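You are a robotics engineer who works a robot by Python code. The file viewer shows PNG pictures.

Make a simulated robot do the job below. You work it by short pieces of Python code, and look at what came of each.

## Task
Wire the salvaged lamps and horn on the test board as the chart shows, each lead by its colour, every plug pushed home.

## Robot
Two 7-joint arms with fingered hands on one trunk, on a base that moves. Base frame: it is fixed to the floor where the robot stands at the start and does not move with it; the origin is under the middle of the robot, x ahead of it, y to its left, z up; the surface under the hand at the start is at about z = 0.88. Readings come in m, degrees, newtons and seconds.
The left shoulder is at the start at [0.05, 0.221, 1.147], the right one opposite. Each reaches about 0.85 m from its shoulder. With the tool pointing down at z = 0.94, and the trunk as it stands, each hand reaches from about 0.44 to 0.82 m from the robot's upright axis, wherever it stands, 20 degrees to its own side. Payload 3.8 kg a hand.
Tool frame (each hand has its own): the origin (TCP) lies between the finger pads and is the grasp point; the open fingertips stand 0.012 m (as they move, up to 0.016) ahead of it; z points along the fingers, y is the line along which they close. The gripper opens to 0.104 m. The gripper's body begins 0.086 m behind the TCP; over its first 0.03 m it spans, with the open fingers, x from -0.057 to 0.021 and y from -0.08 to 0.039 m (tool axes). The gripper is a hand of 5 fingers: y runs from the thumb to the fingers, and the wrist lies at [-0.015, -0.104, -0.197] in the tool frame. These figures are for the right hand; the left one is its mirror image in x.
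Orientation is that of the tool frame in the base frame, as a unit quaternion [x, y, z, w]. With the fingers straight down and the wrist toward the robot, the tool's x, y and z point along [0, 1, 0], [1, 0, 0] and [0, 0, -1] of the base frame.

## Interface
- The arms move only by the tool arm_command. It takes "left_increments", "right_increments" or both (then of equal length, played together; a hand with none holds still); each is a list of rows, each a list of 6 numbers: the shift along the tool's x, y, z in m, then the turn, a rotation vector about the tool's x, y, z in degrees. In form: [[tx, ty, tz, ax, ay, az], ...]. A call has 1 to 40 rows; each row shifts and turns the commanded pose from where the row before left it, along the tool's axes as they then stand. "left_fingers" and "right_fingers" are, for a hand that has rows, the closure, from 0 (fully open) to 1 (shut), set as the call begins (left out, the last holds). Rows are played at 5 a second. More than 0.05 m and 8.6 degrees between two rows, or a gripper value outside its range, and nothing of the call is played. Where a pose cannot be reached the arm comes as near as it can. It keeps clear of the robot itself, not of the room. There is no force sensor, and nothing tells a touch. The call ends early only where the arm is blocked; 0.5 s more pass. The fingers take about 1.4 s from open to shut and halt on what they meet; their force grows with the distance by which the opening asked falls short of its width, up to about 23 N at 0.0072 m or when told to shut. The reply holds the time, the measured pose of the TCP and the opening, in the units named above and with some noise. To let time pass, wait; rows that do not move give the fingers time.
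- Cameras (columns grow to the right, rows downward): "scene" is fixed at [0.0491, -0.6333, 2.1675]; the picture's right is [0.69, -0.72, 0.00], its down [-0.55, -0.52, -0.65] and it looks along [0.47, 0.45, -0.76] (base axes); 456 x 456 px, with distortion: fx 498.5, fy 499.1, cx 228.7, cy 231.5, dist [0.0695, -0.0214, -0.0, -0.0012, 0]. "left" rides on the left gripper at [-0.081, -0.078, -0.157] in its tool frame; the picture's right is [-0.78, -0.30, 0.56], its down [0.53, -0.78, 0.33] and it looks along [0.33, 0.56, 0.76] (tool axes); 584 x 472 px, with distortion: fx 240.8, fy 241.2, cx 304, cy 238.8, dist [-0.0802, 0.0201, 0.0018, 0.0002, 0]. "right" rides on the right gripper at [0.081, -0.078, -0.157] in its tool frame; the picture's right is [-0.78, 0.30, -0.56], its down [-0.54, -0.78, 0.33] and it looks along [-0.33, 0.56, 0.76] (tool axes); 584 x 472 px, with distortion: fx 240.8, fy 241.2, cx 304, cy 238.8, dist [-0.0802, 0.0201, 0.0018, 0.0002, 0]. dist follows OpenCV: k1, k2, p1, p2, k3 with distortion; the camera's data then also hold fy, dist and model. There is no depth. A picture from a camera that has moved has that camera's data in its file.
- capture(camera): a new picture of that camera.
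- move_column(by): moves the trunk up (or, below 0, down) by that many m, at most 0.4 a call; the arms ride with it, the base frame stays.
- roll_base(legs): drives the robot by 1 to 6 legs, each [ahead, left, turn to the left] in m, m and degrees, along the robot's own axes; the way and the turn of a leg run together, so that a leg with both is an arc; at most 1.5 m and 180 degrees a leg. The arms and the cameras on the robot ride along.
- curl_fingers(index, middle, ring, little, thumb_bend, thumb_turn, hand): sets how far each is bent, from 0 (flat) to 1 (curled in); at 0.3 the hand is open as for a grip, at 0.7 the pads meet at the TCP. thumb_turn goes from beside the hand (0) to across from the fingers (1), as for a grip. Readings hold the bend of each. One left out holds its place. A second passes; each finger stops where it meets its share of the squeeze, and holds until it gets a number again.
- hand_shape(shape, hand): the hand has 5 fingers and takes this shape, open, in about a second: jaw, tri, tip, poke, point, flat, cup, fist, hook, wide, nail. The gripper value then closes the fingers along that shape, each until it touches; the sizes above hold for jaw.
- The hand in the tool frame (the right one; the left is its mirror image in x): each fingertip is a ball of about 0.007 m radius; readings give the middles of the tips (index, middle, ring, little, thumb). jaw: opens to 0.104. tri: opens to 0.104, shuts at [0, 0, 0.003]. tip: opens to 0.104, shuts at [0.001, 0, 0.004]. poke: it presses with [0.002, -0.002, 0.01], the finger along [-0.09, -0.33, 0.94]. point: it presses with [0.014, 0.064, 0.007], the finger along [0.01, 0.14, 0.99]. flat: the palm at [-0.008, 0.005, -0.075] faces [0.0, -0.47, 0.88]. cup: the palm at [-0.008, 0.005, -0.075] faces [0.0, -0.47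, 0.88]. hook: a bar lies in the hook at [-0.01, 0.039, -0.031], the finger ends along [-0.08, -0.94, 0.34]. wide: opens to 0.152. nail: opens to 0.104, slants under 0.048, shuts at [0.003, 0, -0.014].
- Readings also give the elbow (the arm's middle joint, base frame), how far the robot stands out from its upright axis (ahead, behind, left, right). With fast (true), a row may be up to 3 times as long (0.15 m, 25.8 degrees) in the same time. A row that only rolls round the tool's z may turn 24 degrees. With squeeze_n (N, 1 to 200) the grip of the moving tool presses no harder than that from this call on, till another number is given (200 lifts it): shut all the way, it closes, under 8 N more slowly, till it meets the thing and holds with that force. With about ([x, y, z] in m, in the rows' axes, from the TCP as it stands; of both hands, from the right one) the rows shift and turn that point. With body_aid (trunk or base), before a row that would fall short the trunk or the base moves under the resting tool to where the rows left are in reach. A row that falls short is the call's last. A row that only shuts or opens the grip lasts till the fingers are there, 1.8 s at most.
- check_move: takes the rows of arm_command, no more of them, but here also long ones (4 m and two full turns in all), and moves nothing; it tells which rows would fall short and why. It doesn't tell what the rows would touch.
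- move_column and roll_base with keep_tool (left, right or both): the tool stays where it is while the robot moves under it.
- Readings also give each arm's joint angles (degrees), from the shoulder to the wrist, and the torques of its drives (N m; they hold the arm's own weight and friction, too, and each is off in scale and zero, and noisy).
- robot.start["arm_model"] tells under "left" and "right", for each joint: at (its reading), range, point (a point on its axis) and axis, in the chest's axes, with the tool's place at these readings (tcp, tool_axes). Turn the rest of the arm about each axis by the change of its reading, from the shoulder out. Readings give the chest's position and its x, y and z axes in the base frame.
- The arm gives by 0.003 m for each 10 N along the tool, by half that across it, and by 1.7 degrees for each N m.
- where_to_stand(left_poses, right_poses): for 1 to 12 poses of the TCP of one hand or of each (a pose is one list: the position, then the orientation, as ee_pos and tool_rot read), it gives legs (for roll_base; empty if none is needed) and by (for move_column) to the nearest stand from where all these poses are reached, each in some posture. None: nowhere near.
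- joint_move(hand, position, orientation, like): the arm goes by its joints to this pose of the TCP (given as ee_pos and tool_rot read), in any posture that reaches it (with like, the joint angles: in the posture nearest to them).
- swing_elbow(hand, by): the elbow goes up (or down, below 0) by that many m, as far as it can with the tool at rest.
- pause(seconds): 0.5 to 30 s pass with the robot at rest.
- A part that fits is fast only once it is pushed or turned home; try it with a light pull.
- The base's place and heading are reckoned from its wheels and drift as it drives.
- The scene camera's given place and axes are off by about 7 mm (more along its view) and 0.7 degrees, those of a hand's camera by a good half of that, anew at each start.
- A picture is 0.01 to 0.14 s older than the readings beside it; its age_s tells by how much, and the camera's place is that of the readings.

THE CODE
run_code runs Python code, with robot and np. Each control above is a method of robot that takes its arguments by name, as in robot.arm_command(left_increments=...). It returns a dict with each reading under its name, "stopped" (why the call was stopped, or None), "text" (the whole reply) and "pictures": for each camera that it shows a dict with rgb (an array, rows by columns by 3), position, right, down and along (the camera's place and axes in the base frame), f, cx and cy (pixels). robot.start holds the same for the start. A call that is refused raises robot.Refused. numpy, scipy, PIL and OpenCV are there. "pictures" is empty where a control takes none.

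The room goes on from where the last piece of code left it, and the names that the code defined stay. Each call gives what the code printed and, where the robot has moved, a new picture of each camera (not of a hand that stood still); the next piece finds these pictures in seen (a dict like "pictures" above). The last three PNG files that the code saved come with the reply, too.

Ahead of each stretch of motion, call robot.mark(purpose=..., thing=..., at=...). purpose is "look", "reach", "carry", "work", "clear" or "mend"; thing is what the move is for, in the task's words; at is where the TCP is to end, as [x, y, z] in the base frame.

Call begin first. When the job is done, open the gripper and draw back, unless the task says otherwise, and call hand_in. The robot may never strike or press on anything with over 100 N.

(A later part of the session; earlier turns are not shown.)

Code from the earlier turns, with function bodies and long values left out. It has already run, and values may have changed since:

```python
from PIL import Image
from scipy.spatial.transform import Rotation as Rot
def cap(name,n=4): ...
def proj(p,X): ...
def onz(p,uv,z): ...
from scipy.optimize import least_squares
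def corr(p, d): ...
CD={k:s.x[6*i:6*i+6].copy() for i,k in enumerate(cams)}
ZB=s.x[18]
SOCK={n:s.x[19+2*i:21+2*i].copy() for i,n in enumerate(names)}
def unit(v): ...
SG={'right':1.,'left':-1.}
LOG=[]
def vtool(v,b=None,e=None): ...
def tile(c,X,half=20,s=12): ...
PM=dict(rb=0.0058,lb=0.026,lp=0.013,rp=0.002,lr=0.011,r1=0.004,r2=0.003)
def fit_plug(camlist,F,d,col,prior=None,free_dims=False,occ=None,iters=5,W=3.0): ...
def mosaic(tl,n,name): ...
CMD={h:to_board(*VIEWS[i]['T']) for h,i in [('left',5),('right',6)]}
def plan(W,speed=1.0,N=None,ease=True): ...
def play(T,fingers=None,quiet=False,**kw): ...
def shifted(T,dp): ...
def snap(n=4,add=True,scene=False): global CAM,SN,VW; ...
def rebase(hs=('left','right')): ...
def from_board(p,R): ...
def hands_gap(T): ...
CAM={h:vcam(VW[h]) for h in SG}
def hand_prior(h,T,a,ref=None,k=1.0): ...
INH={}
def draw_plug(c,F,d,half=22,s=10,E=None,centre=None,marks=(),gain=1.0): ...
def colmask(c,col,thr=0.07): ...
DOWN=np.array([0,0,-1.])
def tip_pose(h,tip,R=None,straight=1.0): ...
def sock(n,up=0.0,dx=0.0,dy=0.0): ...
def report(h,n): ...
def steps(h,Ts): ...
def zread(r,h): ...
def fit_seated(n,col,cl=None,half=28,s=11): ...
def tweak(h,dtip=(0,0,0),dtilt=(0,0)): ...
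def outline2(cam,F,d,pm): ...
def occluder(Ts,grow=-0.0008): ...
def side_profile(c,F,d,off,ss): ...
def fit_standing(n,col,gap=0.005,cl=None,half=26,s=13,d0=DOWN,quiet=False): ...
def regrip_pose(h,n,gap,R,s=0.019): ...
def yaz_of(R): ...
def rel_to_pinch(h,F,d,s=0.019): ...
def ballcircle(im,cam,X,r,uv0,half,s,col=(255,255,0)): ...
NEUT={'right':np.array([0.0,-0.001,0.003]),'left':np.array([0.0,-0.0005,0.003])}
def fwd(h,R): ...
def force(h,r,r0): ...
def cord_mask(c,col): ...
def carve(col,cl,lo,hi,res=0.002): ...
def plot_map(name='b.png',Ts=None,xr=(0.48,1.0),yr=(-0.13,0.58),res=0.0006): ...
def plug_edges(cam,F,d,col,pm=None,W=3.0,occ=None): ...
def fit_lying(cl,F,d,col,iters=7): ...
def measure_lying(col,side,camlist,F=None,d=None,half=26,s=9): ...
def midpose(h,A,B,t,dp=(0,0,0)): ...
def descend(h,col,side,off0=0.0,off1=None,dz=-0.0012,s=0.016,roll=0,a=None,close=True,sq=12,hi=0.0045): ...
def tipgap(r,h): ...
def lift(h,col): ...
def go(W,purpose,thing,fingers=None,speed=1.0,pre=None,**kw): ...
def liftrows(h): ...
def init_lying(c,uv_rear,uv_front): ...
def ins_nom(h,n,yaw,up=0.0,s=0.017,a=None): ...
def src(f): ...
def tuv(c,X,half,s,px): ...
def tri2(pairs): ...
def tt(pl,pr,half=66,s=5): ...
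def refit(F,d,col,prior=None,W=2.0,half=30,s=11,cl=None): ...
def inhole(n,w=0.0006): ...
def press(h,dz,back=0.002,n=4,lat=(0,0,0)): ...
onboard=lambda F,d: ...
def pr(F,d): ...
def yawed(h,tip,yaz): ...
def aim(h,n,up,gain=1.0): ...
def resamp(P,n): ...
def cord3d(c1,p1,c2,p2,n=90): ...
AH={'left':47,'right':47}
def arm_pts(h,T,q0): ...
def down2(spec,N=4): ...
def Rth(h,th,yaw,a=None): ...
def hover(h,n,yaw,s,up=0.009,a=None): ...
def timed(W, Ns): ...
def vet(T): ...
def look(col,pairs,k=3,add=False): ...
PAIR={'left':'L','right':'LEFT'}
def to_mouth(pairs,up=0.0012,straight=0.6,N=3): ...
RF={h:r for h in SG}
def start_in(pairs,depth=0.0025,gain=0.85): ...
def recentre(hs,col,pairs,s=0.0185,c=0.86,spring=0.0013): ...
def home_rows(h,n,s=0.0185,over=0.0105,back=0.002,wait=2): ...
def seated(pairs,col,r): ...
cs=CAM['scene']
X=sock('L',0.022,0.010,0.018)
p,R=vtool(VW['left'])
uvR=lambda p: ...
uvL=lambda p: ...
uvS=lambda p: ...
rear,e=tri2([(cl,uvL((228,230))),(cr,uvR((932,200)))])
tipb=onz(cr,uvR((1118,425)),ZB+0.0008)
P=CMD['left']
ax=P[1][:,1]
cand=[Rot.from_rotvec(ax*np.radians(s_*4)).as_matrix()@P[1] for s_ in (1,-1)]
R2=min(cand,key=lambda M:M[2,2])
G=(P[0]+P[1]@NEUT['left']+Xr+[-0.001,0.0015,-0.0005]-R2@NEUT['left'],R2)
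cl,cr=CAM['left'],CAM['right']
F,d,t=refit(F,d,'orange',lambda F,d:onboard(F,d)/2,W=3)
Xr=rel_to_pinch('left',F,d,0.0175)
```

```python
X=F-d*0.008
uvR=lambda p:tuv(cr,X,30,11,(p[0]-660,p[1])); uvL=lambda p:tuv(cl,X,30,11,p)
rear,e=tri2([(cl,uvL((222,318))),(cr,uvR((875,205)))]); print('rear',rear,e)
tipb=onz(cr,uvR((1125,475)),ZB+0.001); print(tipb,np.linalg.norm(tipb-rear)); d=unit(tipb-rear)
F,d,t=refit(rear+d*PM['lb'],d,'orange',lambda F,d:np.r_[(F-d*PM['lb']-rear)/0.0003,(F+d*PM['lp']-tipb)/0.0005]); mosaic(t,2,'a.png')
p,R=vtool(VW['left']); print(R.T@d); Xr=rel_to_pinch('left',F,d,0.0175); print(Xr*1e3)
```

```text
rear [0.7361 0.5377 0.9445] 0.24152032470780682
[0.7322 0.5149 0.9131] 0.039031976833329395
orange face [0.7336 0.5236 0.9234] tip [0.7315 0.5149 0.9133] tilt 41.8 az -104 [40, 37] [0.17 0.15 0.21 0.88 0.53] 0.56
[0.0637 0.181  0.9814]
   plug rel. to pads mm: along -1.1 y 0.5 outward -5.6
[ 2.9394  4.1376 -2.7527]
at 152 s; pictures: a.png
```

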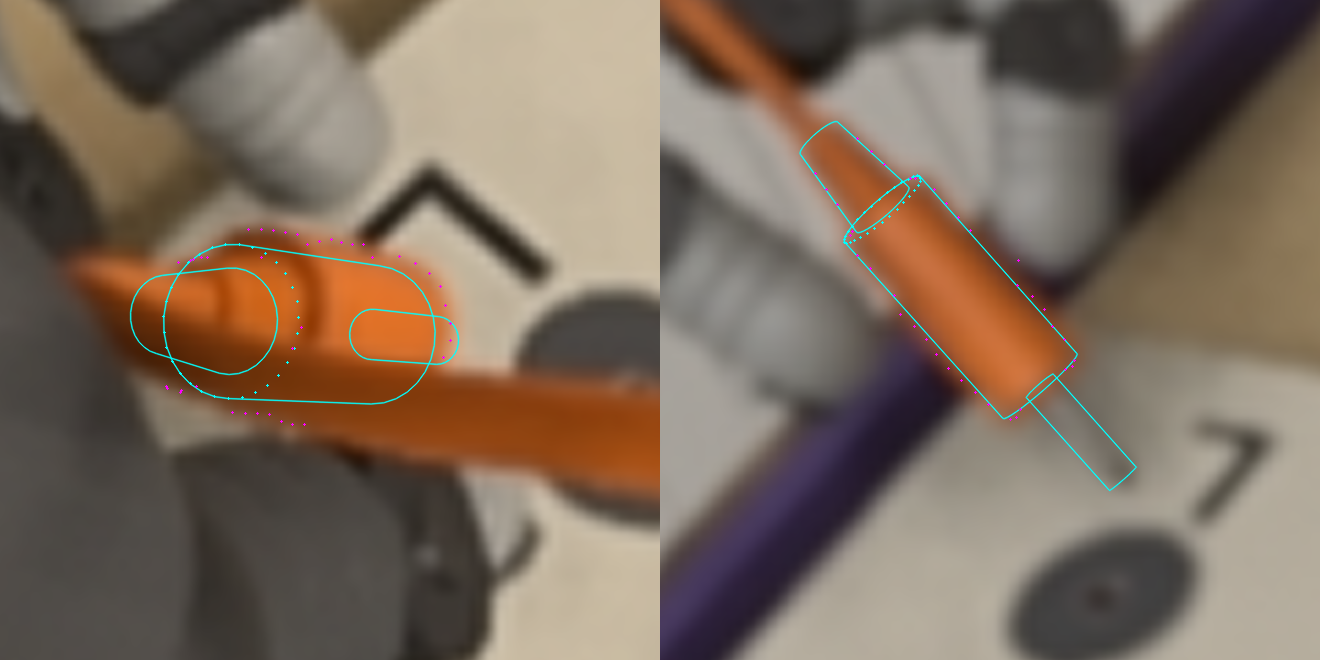

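```python
d=unit(tipb-rear); F=rear+d*PM['lb']
mosaic([draw_plug(c,F,d,30,11) for c in (cl,cr)],2,'a.png'); print(R.T@d,np.degrees(np.arccos(-d[2]))); Xr=rel_to_pinch('left',F,d,0.0175); print(Xr*1e3)
print(robot.check_move(left_increments=[[0]*6])['text'])
Image.fromarray(tile(cap('scene',3) if False else corr(cap('scene',3),CD['scene']),F,30,13)).save('c.png')
```

```text
[0.1644 0.2011 0.9657] 36.391854952939454
   plug rel. to pads mm: along -0.9 y 0.4 outward -3.0
[ 1.8859  2.4461 -0.8792]
every row is in reach
left fingertips at the last pose, as now bent (base frame): [[0.746, 0.52, 0.939], [0.75, 0.565, 0.969], [0.757, 0.583, 0.964], [0.762, 0.593, 0.961], [0.72, 0.535, 0.94]]
at 152 s; pictures: scene, a.png, c.png
```

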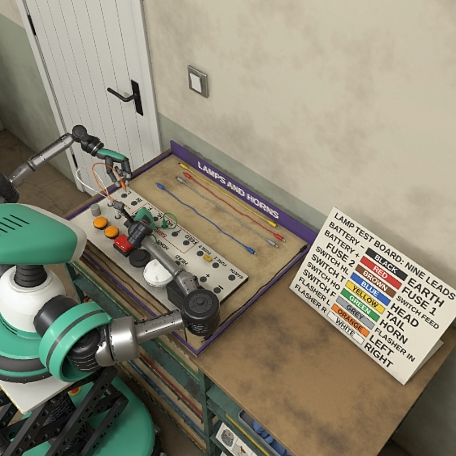

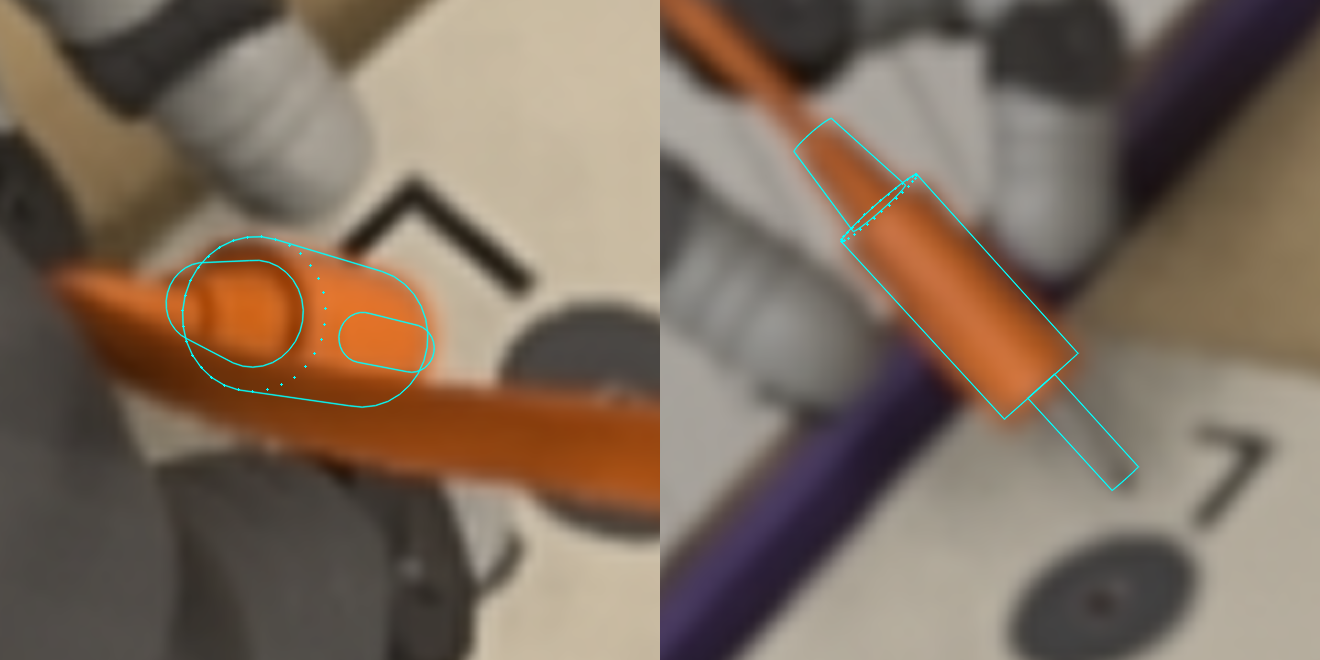

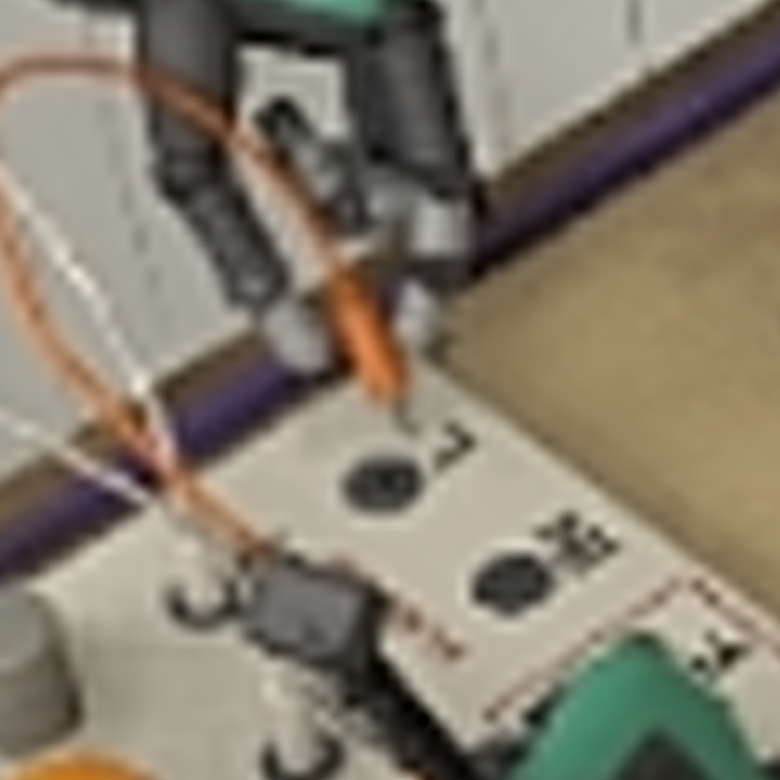

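```python
P=CMD['left']; G=shifted(P,Xr*1.25)
r=play(steps('left',[G,G]),quiet=True); snap(add=False); cl,cr=CAM['left'],CAM['right']
d1=unit(d+np.array([0,-0.03,0.02])); F1=tipb-d1*PM['lp']
mosaic([draw_plug(c,F1,d1,30,11) for c in (cl,cr)],2,'a.png'); rel_to_pinch('left',F1,d1,0.0175)
```

```text
right sockets ['L', 'IN'] e [ 0.3  0.3 -0.2] [-0.07  0.    0.02] rms 0.03 | true-cmd [-0.9  0.4 -1.2] [0.04 0.04 0.19]
left sockets ['L', 'IN', 'F', 'HL', 'FEED', 'EARTH', 'TAIL', 'MINUS'] e [-0.3 -1.   0.6] [ 0.01  0.02 -0.03] rms 0.09 | true-cmd [0.3 1.3 0.8] [0.14 0.26 0.14]
   plug rel. to pads mm: along 0.7 y -0.5 outward -1.0
at 153 s; pictures: scene, a.png
```

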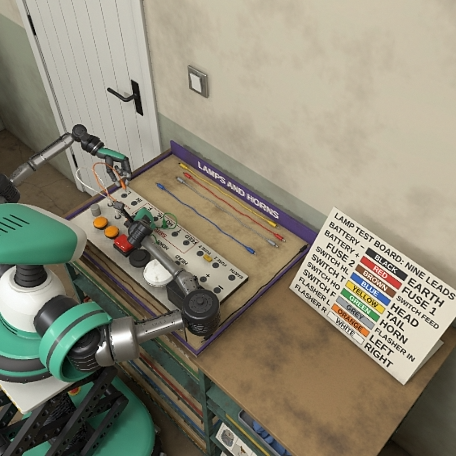

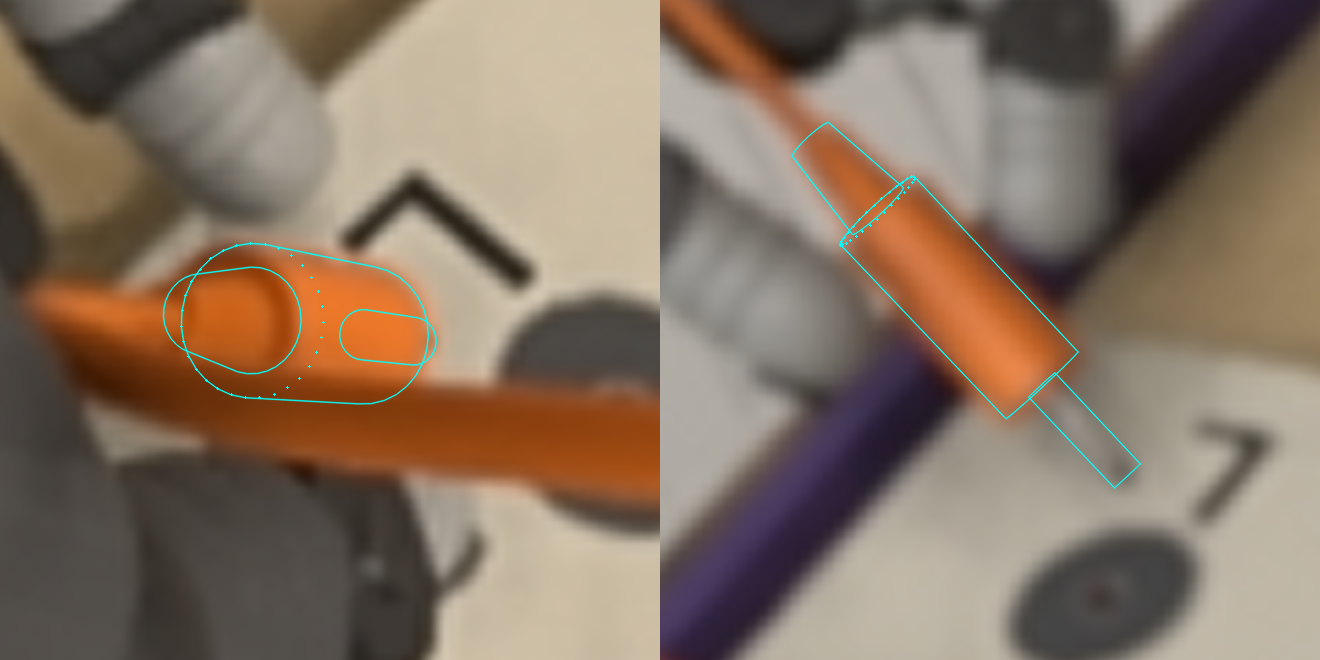

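```python
p,R=vtool(VW['left']); n_=unit(np.cross(R[:,1],d1))*SG['left']; P=shifted(CMD['left'],-n_*0.0013)
r=play(steps('left',[P,P,P,P,shifted(P,[0,0,0.003]),shifted(P,[0,0,0.008])]),{'left':1.0},squeeze_n=14,quiet=True); print('gap',tipgap(r,'left'))
snap(add=False); cl,cr=CAM['left'],CAM['right']
p,R=vtool(VW['left']); d0=unit(R@np.array([0.15,0.08,1])); F0=p+R@NEUT['left']+d0*0.018
mosaic([draw_plug(c,F0,d0,30,11) for c in (cl,cr)],2,'a.png')
```

```text
gap 21.6
right sockets ['L', 'IN'] e [ 0.2  0.2 -0.1] [-0.05  0.    0.03] rms 0.03 | true-cmd [-0.8  0.4 -1. ] [ 0.08 -0.07  0.17]
left sockets ['L', 'IN', 'F', 'HL', 'FEED', 'EARTH', 'TAIL', 'PLUS'] e [ 0.1 -0.4 -0.6] [ 0.02 -0.06 -0.13] rms 0.1 | true-cmd [0.1 1.  0.5] [0.17 0.26 0.1 ]
at 155 s; pictures: scene, left, a.png
```

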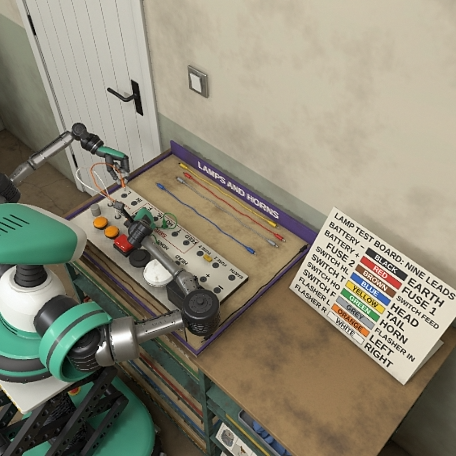

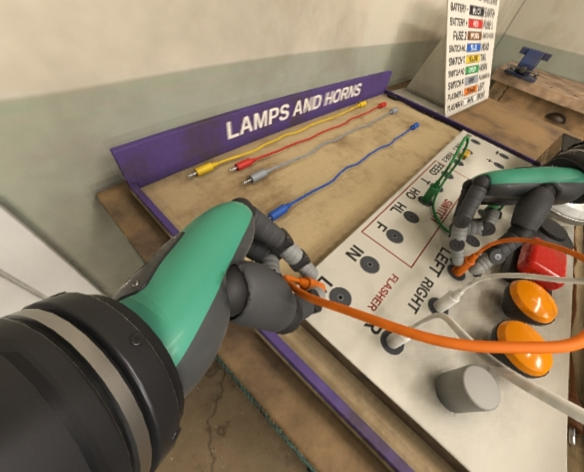

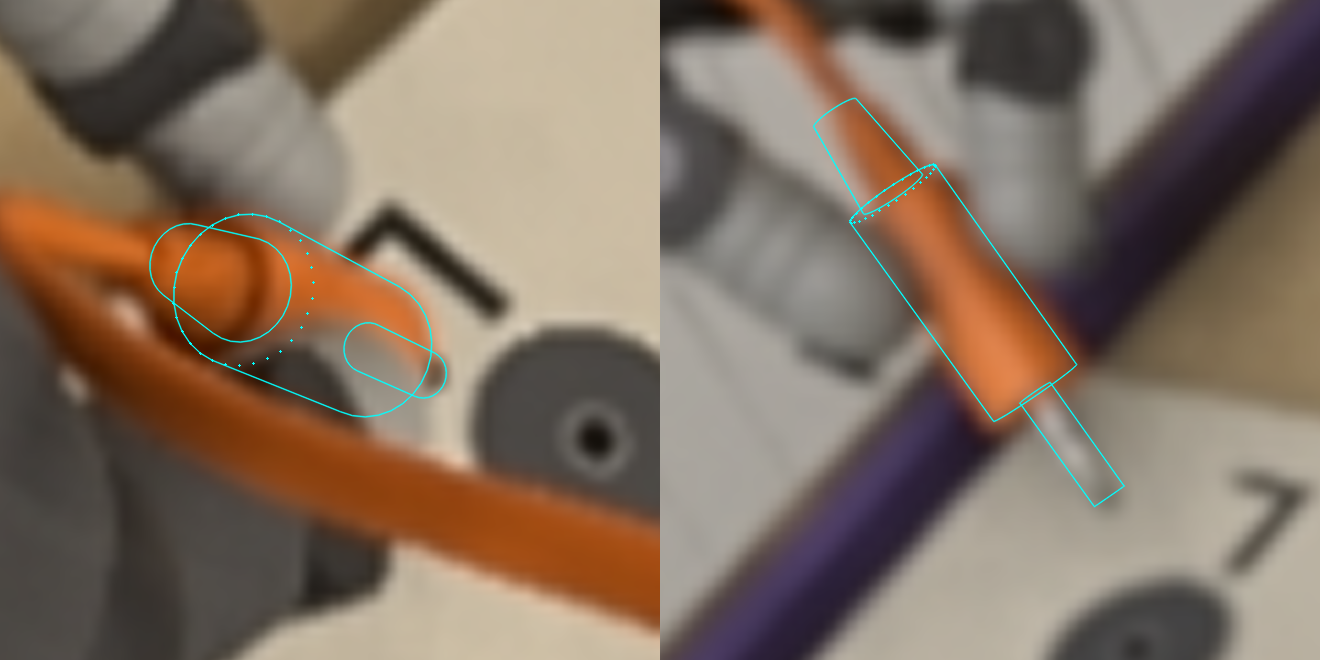

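```python
X=F0-d0*0.008
rear,e=tri2([(cl,uvL((215,282))),(cr,uvR((905,192)))]); tp,e2=tri2([(cl,uvL((430,374))),(cr,uvR((1110,500)))]); print(rear,e,tp,e2,np.linalg.norm(tp-rear))
d=unit(tp-rear); F,d,t=refit(rear+d*PM['lb'],d,'orange',lambda F,d:np.r_[(F-d*PM['lb']-rear)/0.0003,(F+d*PM['lp']-tp)/0.0005]); rel_to_pinch('left',F,d,0.018); print(R.T@d)
rebase(['left']); p,R=CMD['left']; INH['left']=(R.T@(F-p),R.T@d); AH['left']=round(np.degrees(np.arcsin((R.T@d)[0])))
G=yawed('left',sock('L',0.004),-30); M=midpose('left',CMD['left'],G,0.55,dp=(0,0,0.006))
r=go({'left':[M,shifted(G,[0,0,0.003]),G]},'carry','orange lead left plug to L',quiet=True)
E=look('orange',{'left':'L'})
```

```text
[0.7396 0.5384 0.9502] 0.08575713126703022 [0.7287 0.5163 0.92  ] 0.01905010851487532 0.03894517013480154
orange face [0.7324 0.5245 0.9299] tip [0.7282 0.5167 0.9198] tilt 41.1 az -118 [30, 37] [0.21 0.16 0.2  0.76 0.59] 0.52
   plug rel. to pads mm: along 0.4 y 1.2 outward -2.7
[0.0563 0.0183 0.9982]
rows 9 {'left': [(-7, 'cord white', 'wrist', 6), (28, 'board', 'index', 6), (32, 'plug R', 'thumb', 6)]}
hands (0.122, 8, 'index', 'index')
right sockets ['L', 'IN'] e [ 0.3  0.3 -0.2] [-0.13  0.    0.1 ] rms 0.06 | true-cmd [-0.7  0.7 -1. ] [-0.01 -0.03  0.14]
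left sockets ['L', 'IN', 'F', 'HL'] e [ 0.1 -1.   0.3] [-0.06 -0.   -0.  ] rms 0.04 | true-cmd [ 0.7 -0.5  0.1] [-0.04  0.01  0.17]
left orange tip [0.7169 0.5053 0.9151] tilt xy deg [1.8 0.8] | in hand: s 17.4 y 3.0 n 1.8 piv 1.8 yaw 2.2 | n [39, 47] sd [0.2 0.2 0.3 0.5 0.5] rms 0.57
    left L tip - hole mm [ 1.4 -1.1  3.1] tilt [1.8 0.8]
at 157 s; pictures: scene, left, a.png
```

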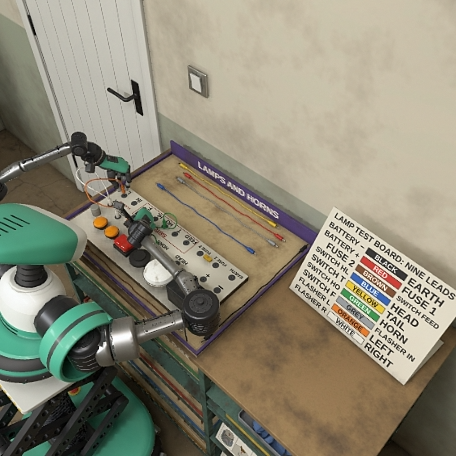

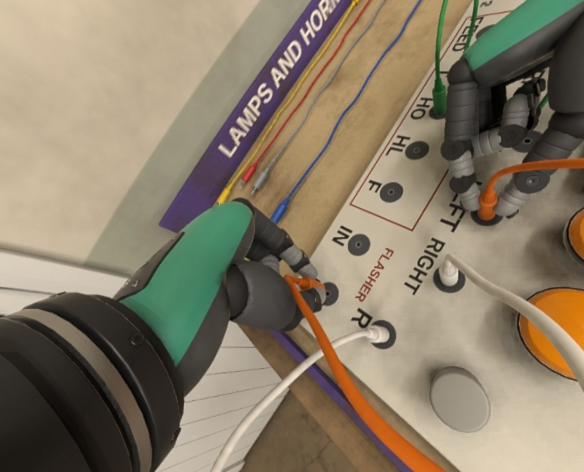

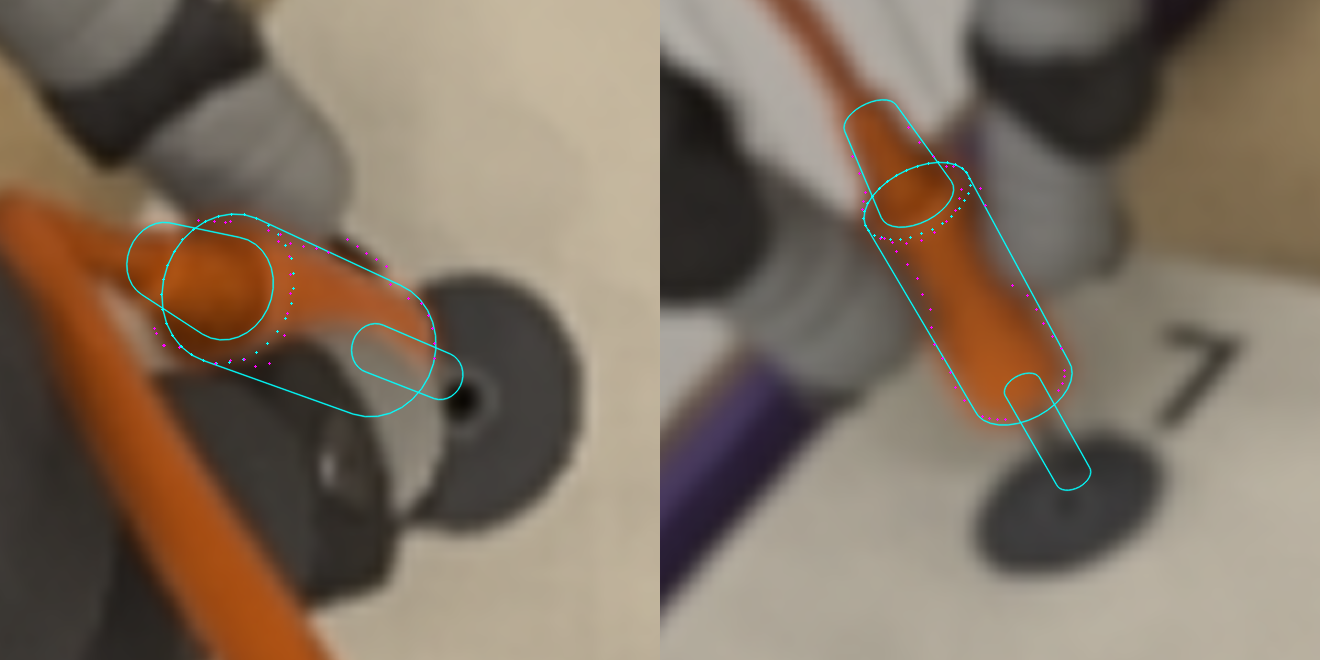

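```python
cl,cr=CAM['left'],CAM['right']; p,R=vtool(VW['left']); F=p+R@INH['left'][0]; d=R@INH['left'][1]; X=F-d*0.008
tp,e2=tri2([(cl,uvL((433,377))),(cr,uvR((1066,474)))]); print((tp-sock('L'))*1e3,e2)
tweak('left',(tp-(F+d*PM['lp']))*1e3*0.7); report('left','L')
RF['left']=LOG[-1]
robot.mark(purpose='work',thing='orange plug into L',at=[float(x) for x in from_board(*aim('left','L',-0.0135))[0]])
r=start_in({'left':'L'},depth=0.0028); E=look('orange',{'left':'L'},k=2)
```

```text
[ 1.4042 -0.6506  3.6298] 0.24696699770882447
    left L tip - hole mm [ 1.4 -0.8  3.5] tilt [1.8 0.8]
{'left': ([-0.0, 0.5, -0.4], 20.6)}
right sockets ['L', 'IN'] e [ 0.4  0.4 -0.4] [-0.16  0.01  0.08] rms 0.07 | true-cmd [-0.5  0.7 -1.2] [-0.02 -0.05  0.16]
left sockets ['IN', 'F', 'HL'] e [ 0.4 -0.7  0.1] [-0.06 -0.    0.05] rms 0.05 | true-cmd [ 1.1 -0.4  0.4] [-0.12  0.05  0.19]
left orange tip [0.7155 0.5059 0.9093] tilt xy deg [0.9 0.3] | in hand: s 17.4 y 2.8 n 1.8 piv 1.1 yaw 1.6 | n [38, 47] sd [0.2 0.2 0.3 0.4 0.6] rms 0.59
    left L tip - hole mm [-0.1 -0.5 -2.8] tilt [0.9 0.3]
at 158 s; pictures: scene, left, a.png
```

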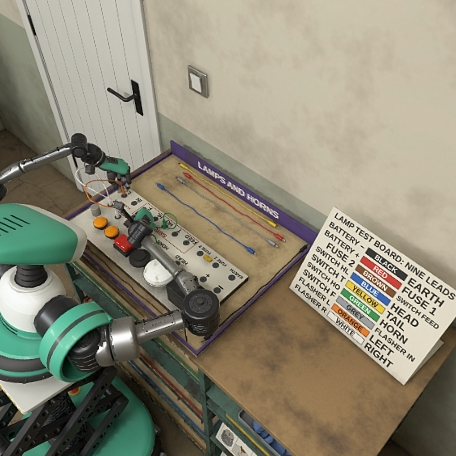

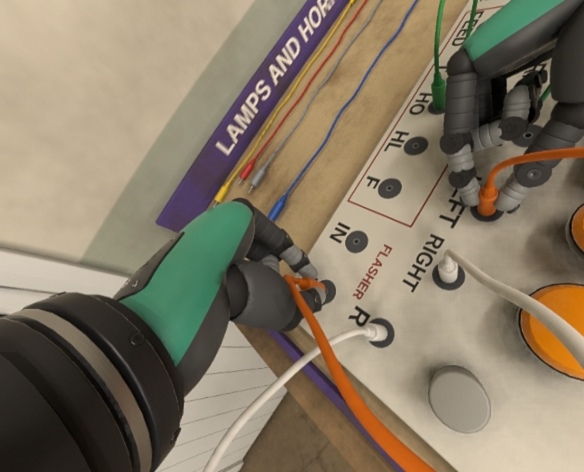

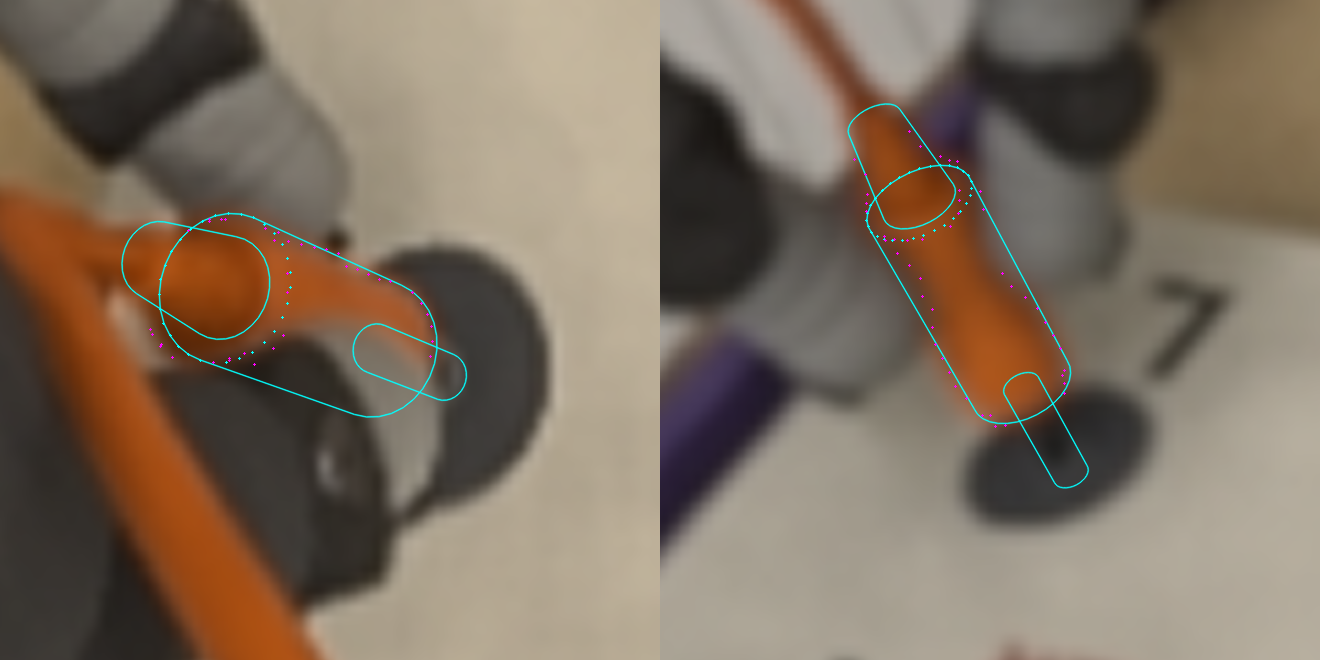

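```python
r=play(steps('left',press('left',0.006,back=0.0,n=2)),quiet=True); f,_=force('left',r,RF['left']); g=tipgap(r,'left'); print(f,g)
if g>19.5 and np.linalg.norm(f[:2])<3:
    r=play(steps('left',press('left',0.015,back=0.0005,n=4)),{'left':1.0},squeeze_n=19,quiet=True)
G=seated({'left':'L'},'orange',r)
```

```text
[-1.4  1.6 -2.4] 20.3
right sockets ['IN'] e [0.5 0.5 0.8] [ 0.03 -0.03  0.  ] rms 0.01 | true-cmd [-2.3  0.2  0.7] [ 0.16 -0.22  0.01]
left sockets ['IN', 'F', 'HL'] e [ 0.4 -0.5  0.4] [-0.06 -0.    0.02] rms 0.05 | true-cmd [-0.  -2.6  7.8] [-0.32 -0.41  0.08]
orange face [0.7156 0.5062 0.9115] tip [0.7152 0.5064 0.898 ] tilt 1.8 az 147 [34, 42] [0.2  0.21 0.36 0.52 0.65] 0.57
   L gap -0.6 tips 17.1 force [  2.8   3.5 -13.6]
   plug rel. to pads mm: along -1.5 y 2.0 outward -4.2
at 160 s; pictures: scene, left, a.png
```

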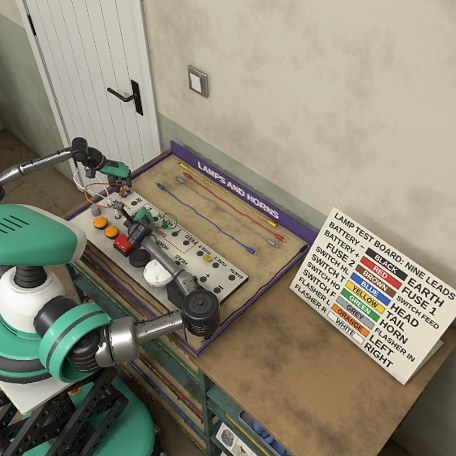

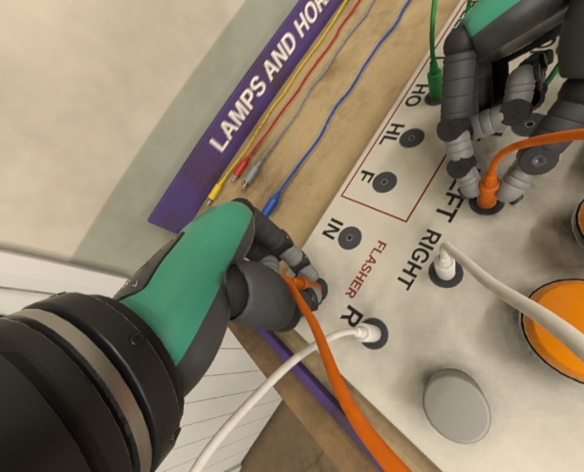

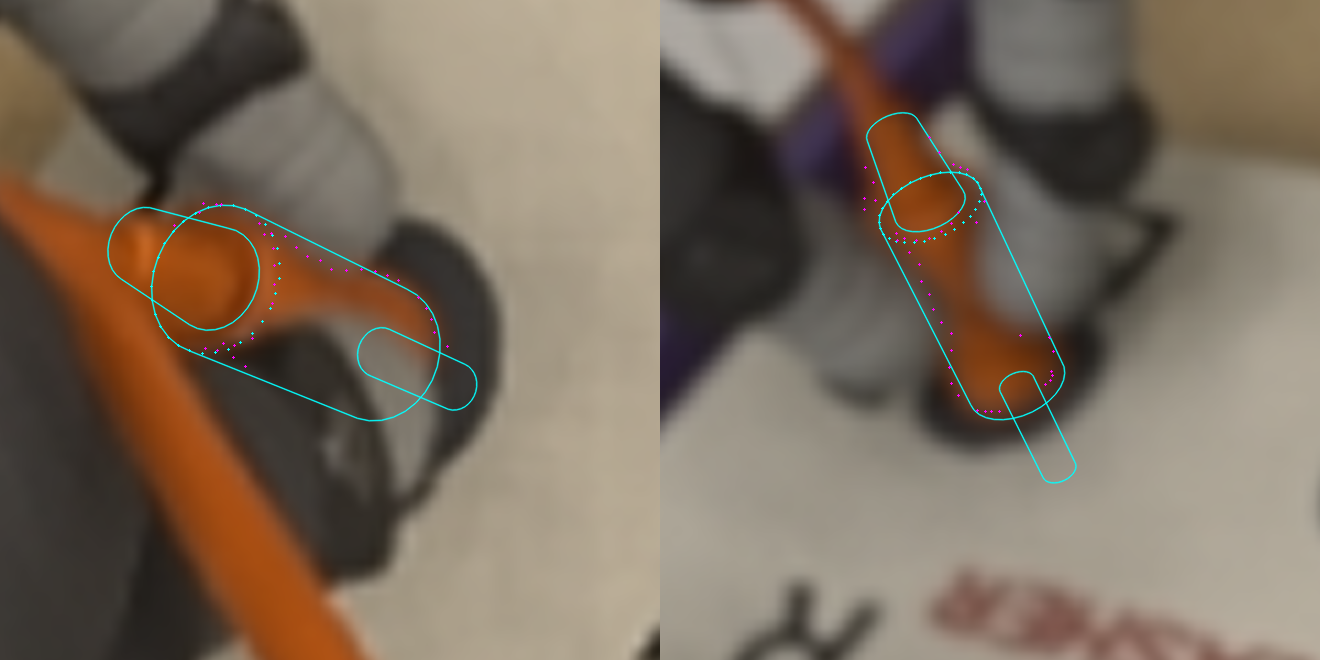

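```python
P=CMD['left']; f_=fwd('left',P[1])
r=play(steps('left',[shifted(P,-f_*0.0015+[0,0,0.006]),shifted(P,-f_*0.002+[0,0,0.0115])]),{'left':1.0},squeeze_n=13,quiet=True)
G=seated({'left':'L'},'orange',r)
```

```text
right sockets ['IN'] e [0.5 0.3 0.6] [ 0.02 -0.02 -0.01] rms 0.01 | true-cmd [-2.2  0.1  0.8] [ 0.19 -0.18  0.06]
left sockets ['IN', 'F', 'HL'] e [ 0.1 -0.6 -0.1] [-0.1  -0.    0.13] rms 0.05 | true-cmd [-3.2 -2.9 -2.2] [-0.11  0.45 -0.05]
orange face [0.7157 0.5064 0.9138] tip [0.7155 0.5066 0.9003] tilt 1.3 az 138 [6, 12] [0.23 0.26 0.62 1.12 1.93] 0.3
   L gap 1.7 tips 8.8 force [10.5  6.3  2. ]
   plug rel. to pads mm: along -2.3 y 4.5 outward -4.3
at 161 s; pictures: scene, a.png
```

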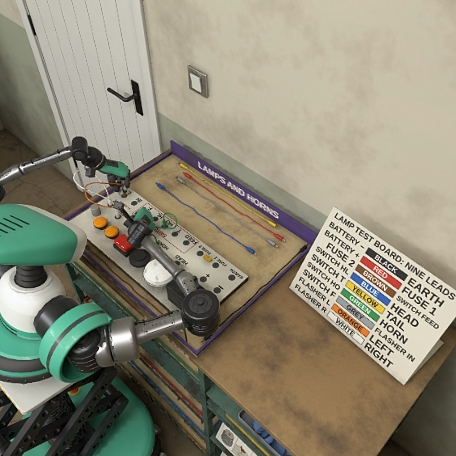

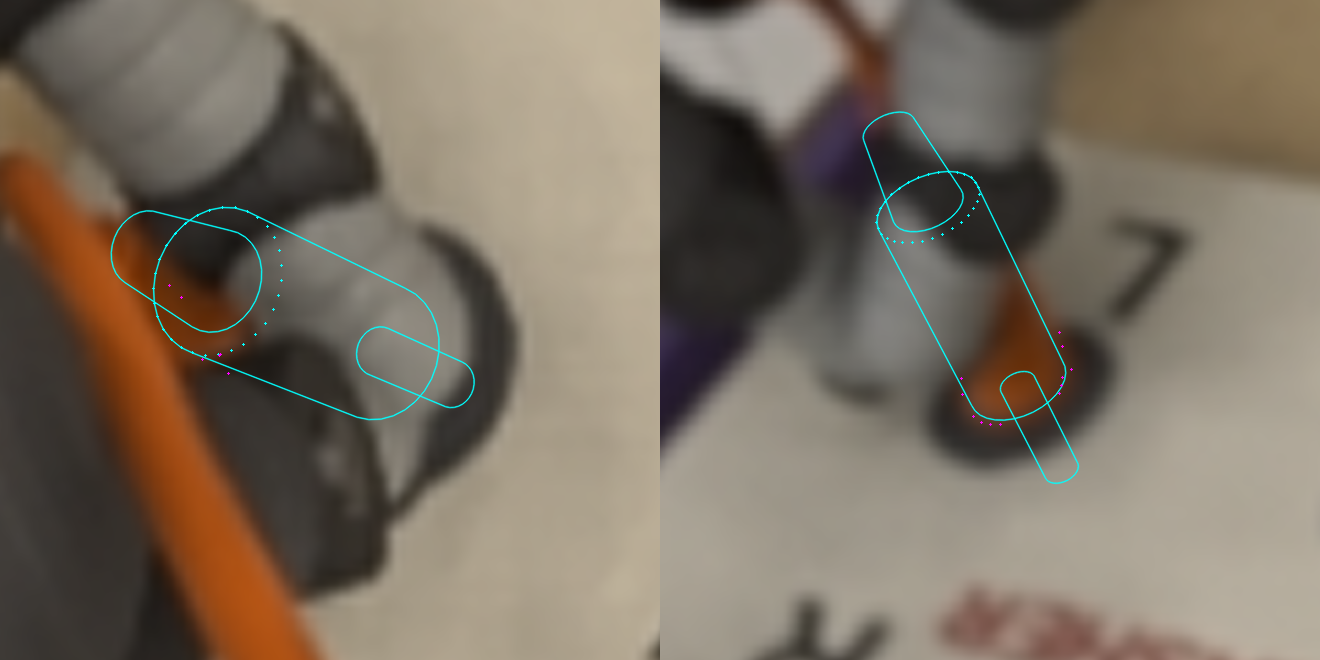

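```python
r=play({h:[CMD[h]]*3 for h in SG},{'left':0.83,'right':0.83},quiet=True); RF['left']=r
G=seated(PAIR,'orange',r)
Image.fromarray(np.hstack([CAM['left']['rgb'],CAM['right']['rgb']])).save('b.png')
```

```text
right sockets ['IN'] e [-0.   0.4  0.3] [ 0.01 -0.01  0.01] rms 0.0 | true-cmd [-1.1  1.3  1.3] [ 0.25 -0.14  0.11]
left sockets ['IN', 'F', 'HL'] e [-0.4 -1.1 -0.4] [-0.07  0.    0.07] rms 0.06 | true-cmd [ 0.4 -0.1 -0.2] [-0.13 -0.23  0.02]
orange face [0.7158 0.5067 0.9124] tip [0.7156 0.5068 0.8989] tilt 1.0 az 152 [45, 44] [0.14 0.13 0.23 0.4  0.4 ] 0.26
   L gap 0.4 tips 34.2 force [0. 0. 0.]
   plug rel. to pads mm: along 1.1 y 2.6 outward -0.5
orange face [0.636  0.3811 0.9133] tip [0.6361 0.3809 0.8998] tilt 1.1 az -53 [50, 34] [0.07 0.13 0.2  0.31 0.28] 0.33
   LEFT gap 1.3 tips 31.9 force [-1.7 -3.2  1.5]
   plug rel. to pads mm: along 2.0 y -0.0 outward -1.7
at 163 s; pictures: scene, right, left, a.png, b.png
```

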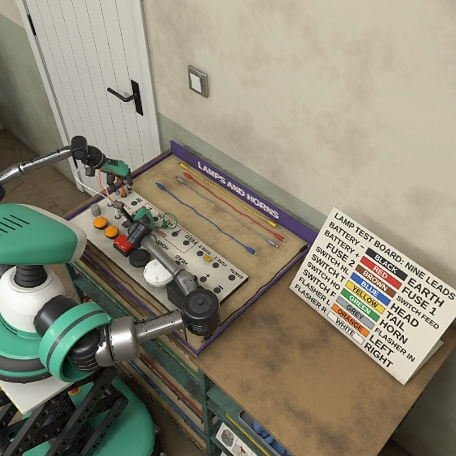

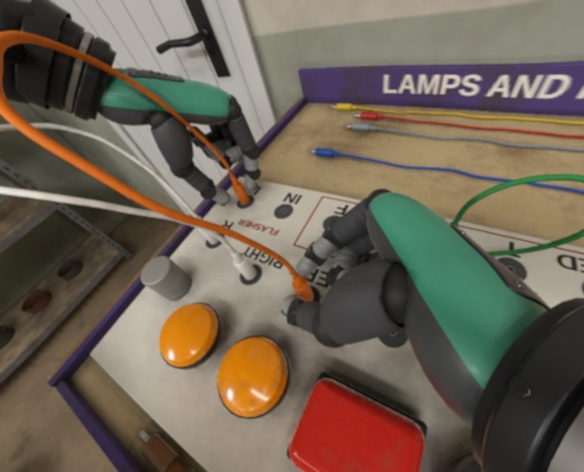

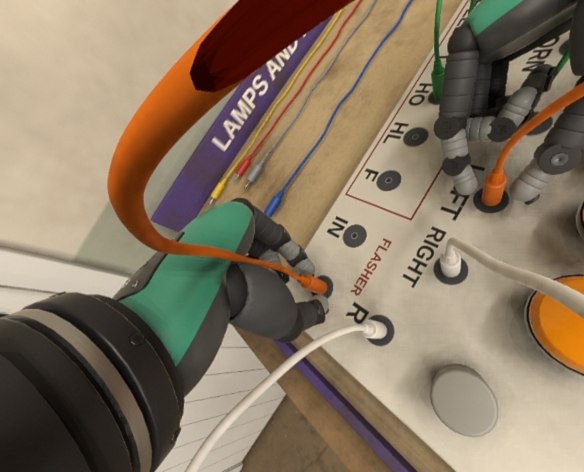

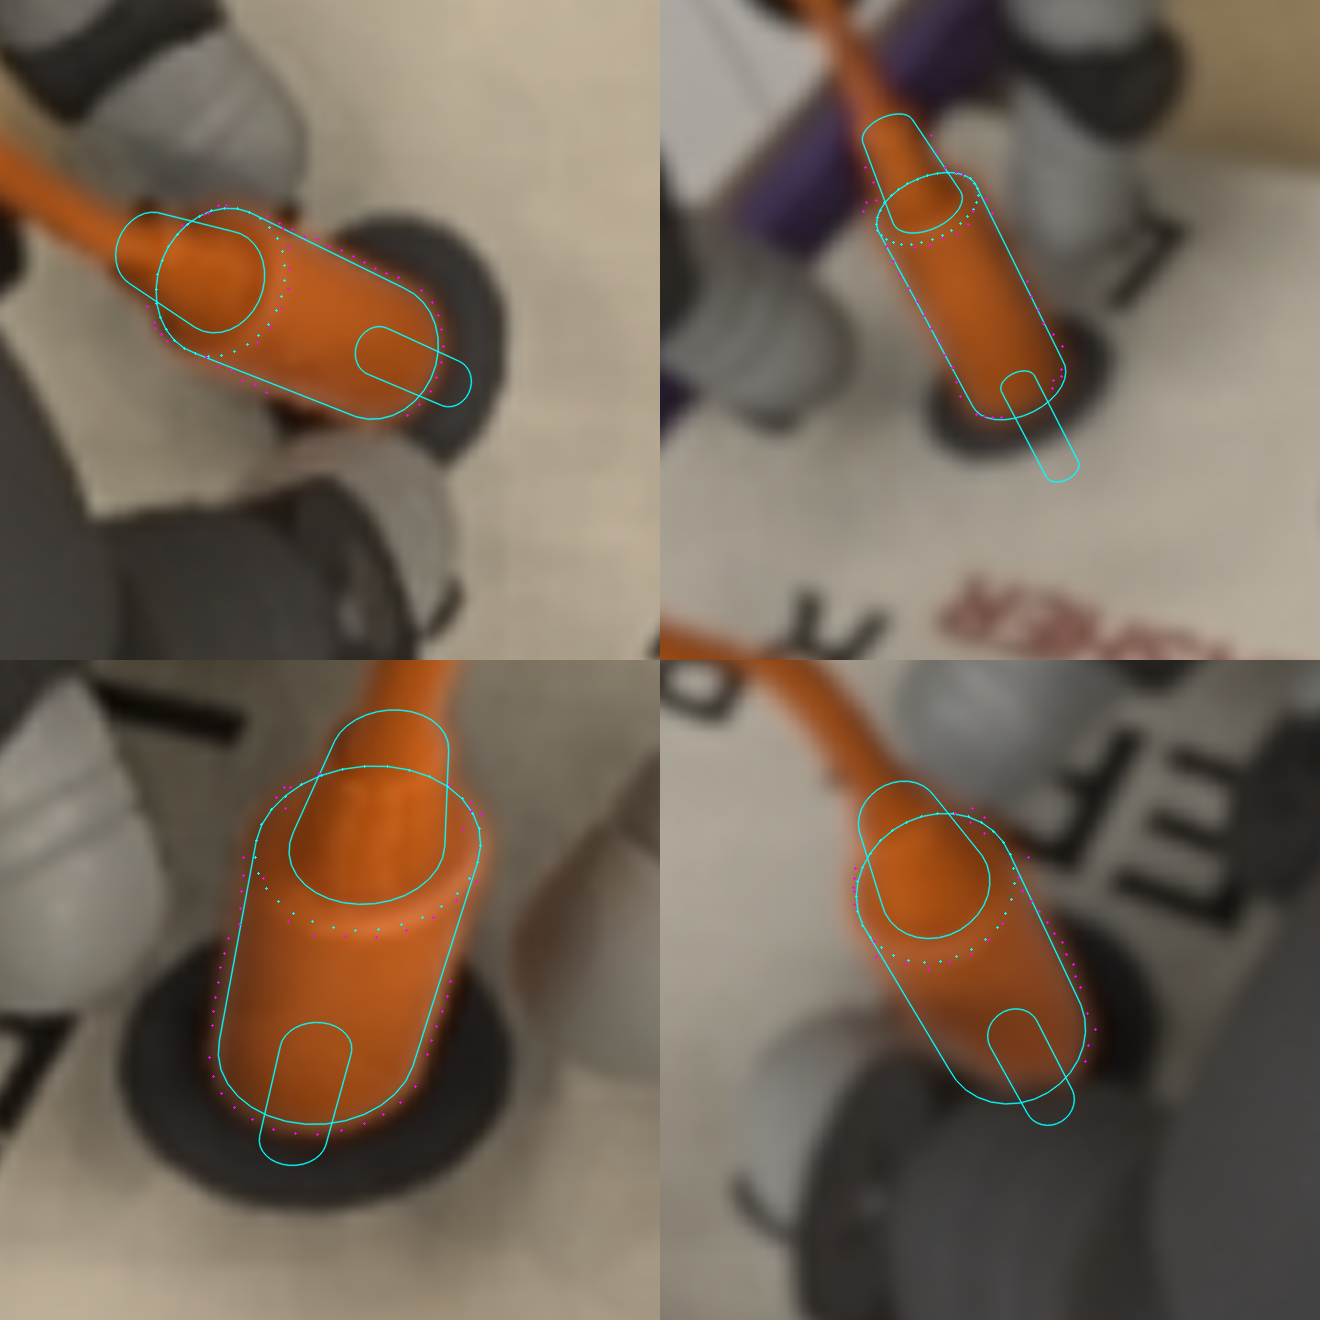

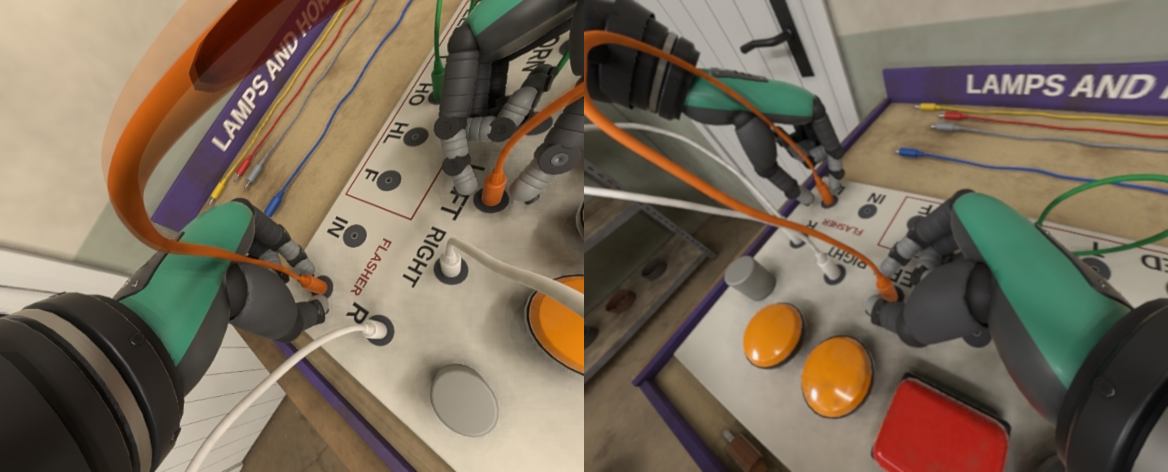

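```python
from scipy.ndimage import map_coordinates
def disc_local(c,n):
    I=(c['f32'] if 'f32' in c else c['rgb'].astype(np.float32)); L=I.mean(2); C=np.array(SOCK[n],float); rad=0.0107
    for it in range(3):
        pts=[]; S=np.r_[C,ZB]
        for t in np.linspace(0,2*np.pi,72,endpoint=False):
            e=np.array([np.cos(t),np.sin(t),0]); Xe=S+e*rad; u=unit(np.array(c['position'])-Xe)
            Q=Xe+np.outer(np.linspace(0,0.07,36),u); m=Q[:,2]<ZB+0.04
            if (np.linalg.norm(Q[m,:2]-C,axis=1)<0.0085).any(): continue
            rs=np.linspace(rad-0.0025,rad+0.0025,41); uv=proj(c,S+np.outer(rs,e)); v=map_coordinates(L,[uv[:,1],uv[:,0]],order=1)
            lo,hi=v[:6].mean(),v[-6:].mean()
            if hi<lo*1.7 or hi-lo<30: continue
            k=np.argmax(v>(lo+hi)/2)
            if k==0: continue
            r_=np.interp((lo+hi)/2,v[k-1:k+1],rs[k-1:k+1]); pts.append((S+e*r_)[:2])
        if len(pts)<14: return None
        pts=np.array(pts); s=least_squares(lambda x:np.r_[(np.linalg.norm(pts-x[:2],axis=1)-x[2])/0.0001,(x[2]-0.0107)/0.0001],np.r_[C,rad],loss='soft_l1',x_scale=1e-3); C=s.x[:2]; rad=s.x[2]
    return C,rad,len(pts)
def seat_gap(c,n,col,g0=0.0005):
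    o=disc_local(c,n)
    if o is None: print(n,'disc not seen'); return None
    C,rad,k=o; S=np.r_[C,ZB]
    f=fit_plug([c],S+[0,0,g0],DOWN,col,prior=lambda F,d:np.r_[(F-S)[:2]/0.00008,d[:2]/0.02],occ=occluder({g:vtool(VW[g]) for g in SG}),iters=7,W=2.5)
    print(n,col,'gap mm %.2f +- %.2f'%((f['F'][2]-ZB)*1e3,f['sd'][2]),'disc off',((C-SOCK[n])*1e3).round(1),'r',round(rad*1e3,2),k,'edges',f['n'],'tilt',np.degrees(f['d'][:2]).round(1),'bias',f['bias'].round(2))
    return draw_plug(c,f['F'],f['d'],26,8,f['Es'][0])
tl=[seat_gap(CAM[h],n,col) for h in ('left','right') for n,col in (('LEFT','orange'),('L','orange'),('RIGHT','white'),('R','white'))]
mosaic([t for t in tl if t is not None],3,'a.png')
```

```text
LEFT orange gap mm 1.48 +- 0.30 disc off [0.3 0. ] r 11.09 50 edges [51] tilt [ 0.6 -0.5] bias [0.77]
L orange gap mm 0.76 +- 0.36 disc off [0. 0.] r 11.2 35 edges [45] tilt [-0.7  0.1] bias [0.46]
RIGHT white gap mm 2.44 +- 0.65 disc off [0.1 0. ] r 11.04 47 edges [50] tilt [ 0.4 -0.3] bias [0.84]
R white gap mm 0.53 +- 0.63 disc off [-0.  -0.1] r 11.13 48 edges [54] tilt [ 0.2 -0.1] bias [0.73]
LEFT orange gap mm -0.25 +- 0.97 disc off [-0.4  0.4] r 11.7 20 edges [34] tilt [-1.7 -1. ] bias [0.82]
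L orange gap mm 1.28 +- 0.40 disc off [0.1 0.1] r 10.88 51 edges [46] tilt [0.4 2.8] bias [0.13]
RIGHT white gap mm 0.69 +- 0.40 disc off [ 0.1 -0. ] r 10.9 50 edges [41] tilt [0.1 0.2] bias [0.61]
R white gap mm -0.34 +- 0.54 disc off [0.1 0. ] r 10.87 29 edges [30] tilt [ 2.2 -0.4] bias [0.27]
at 163 s; pictures: a.png
```

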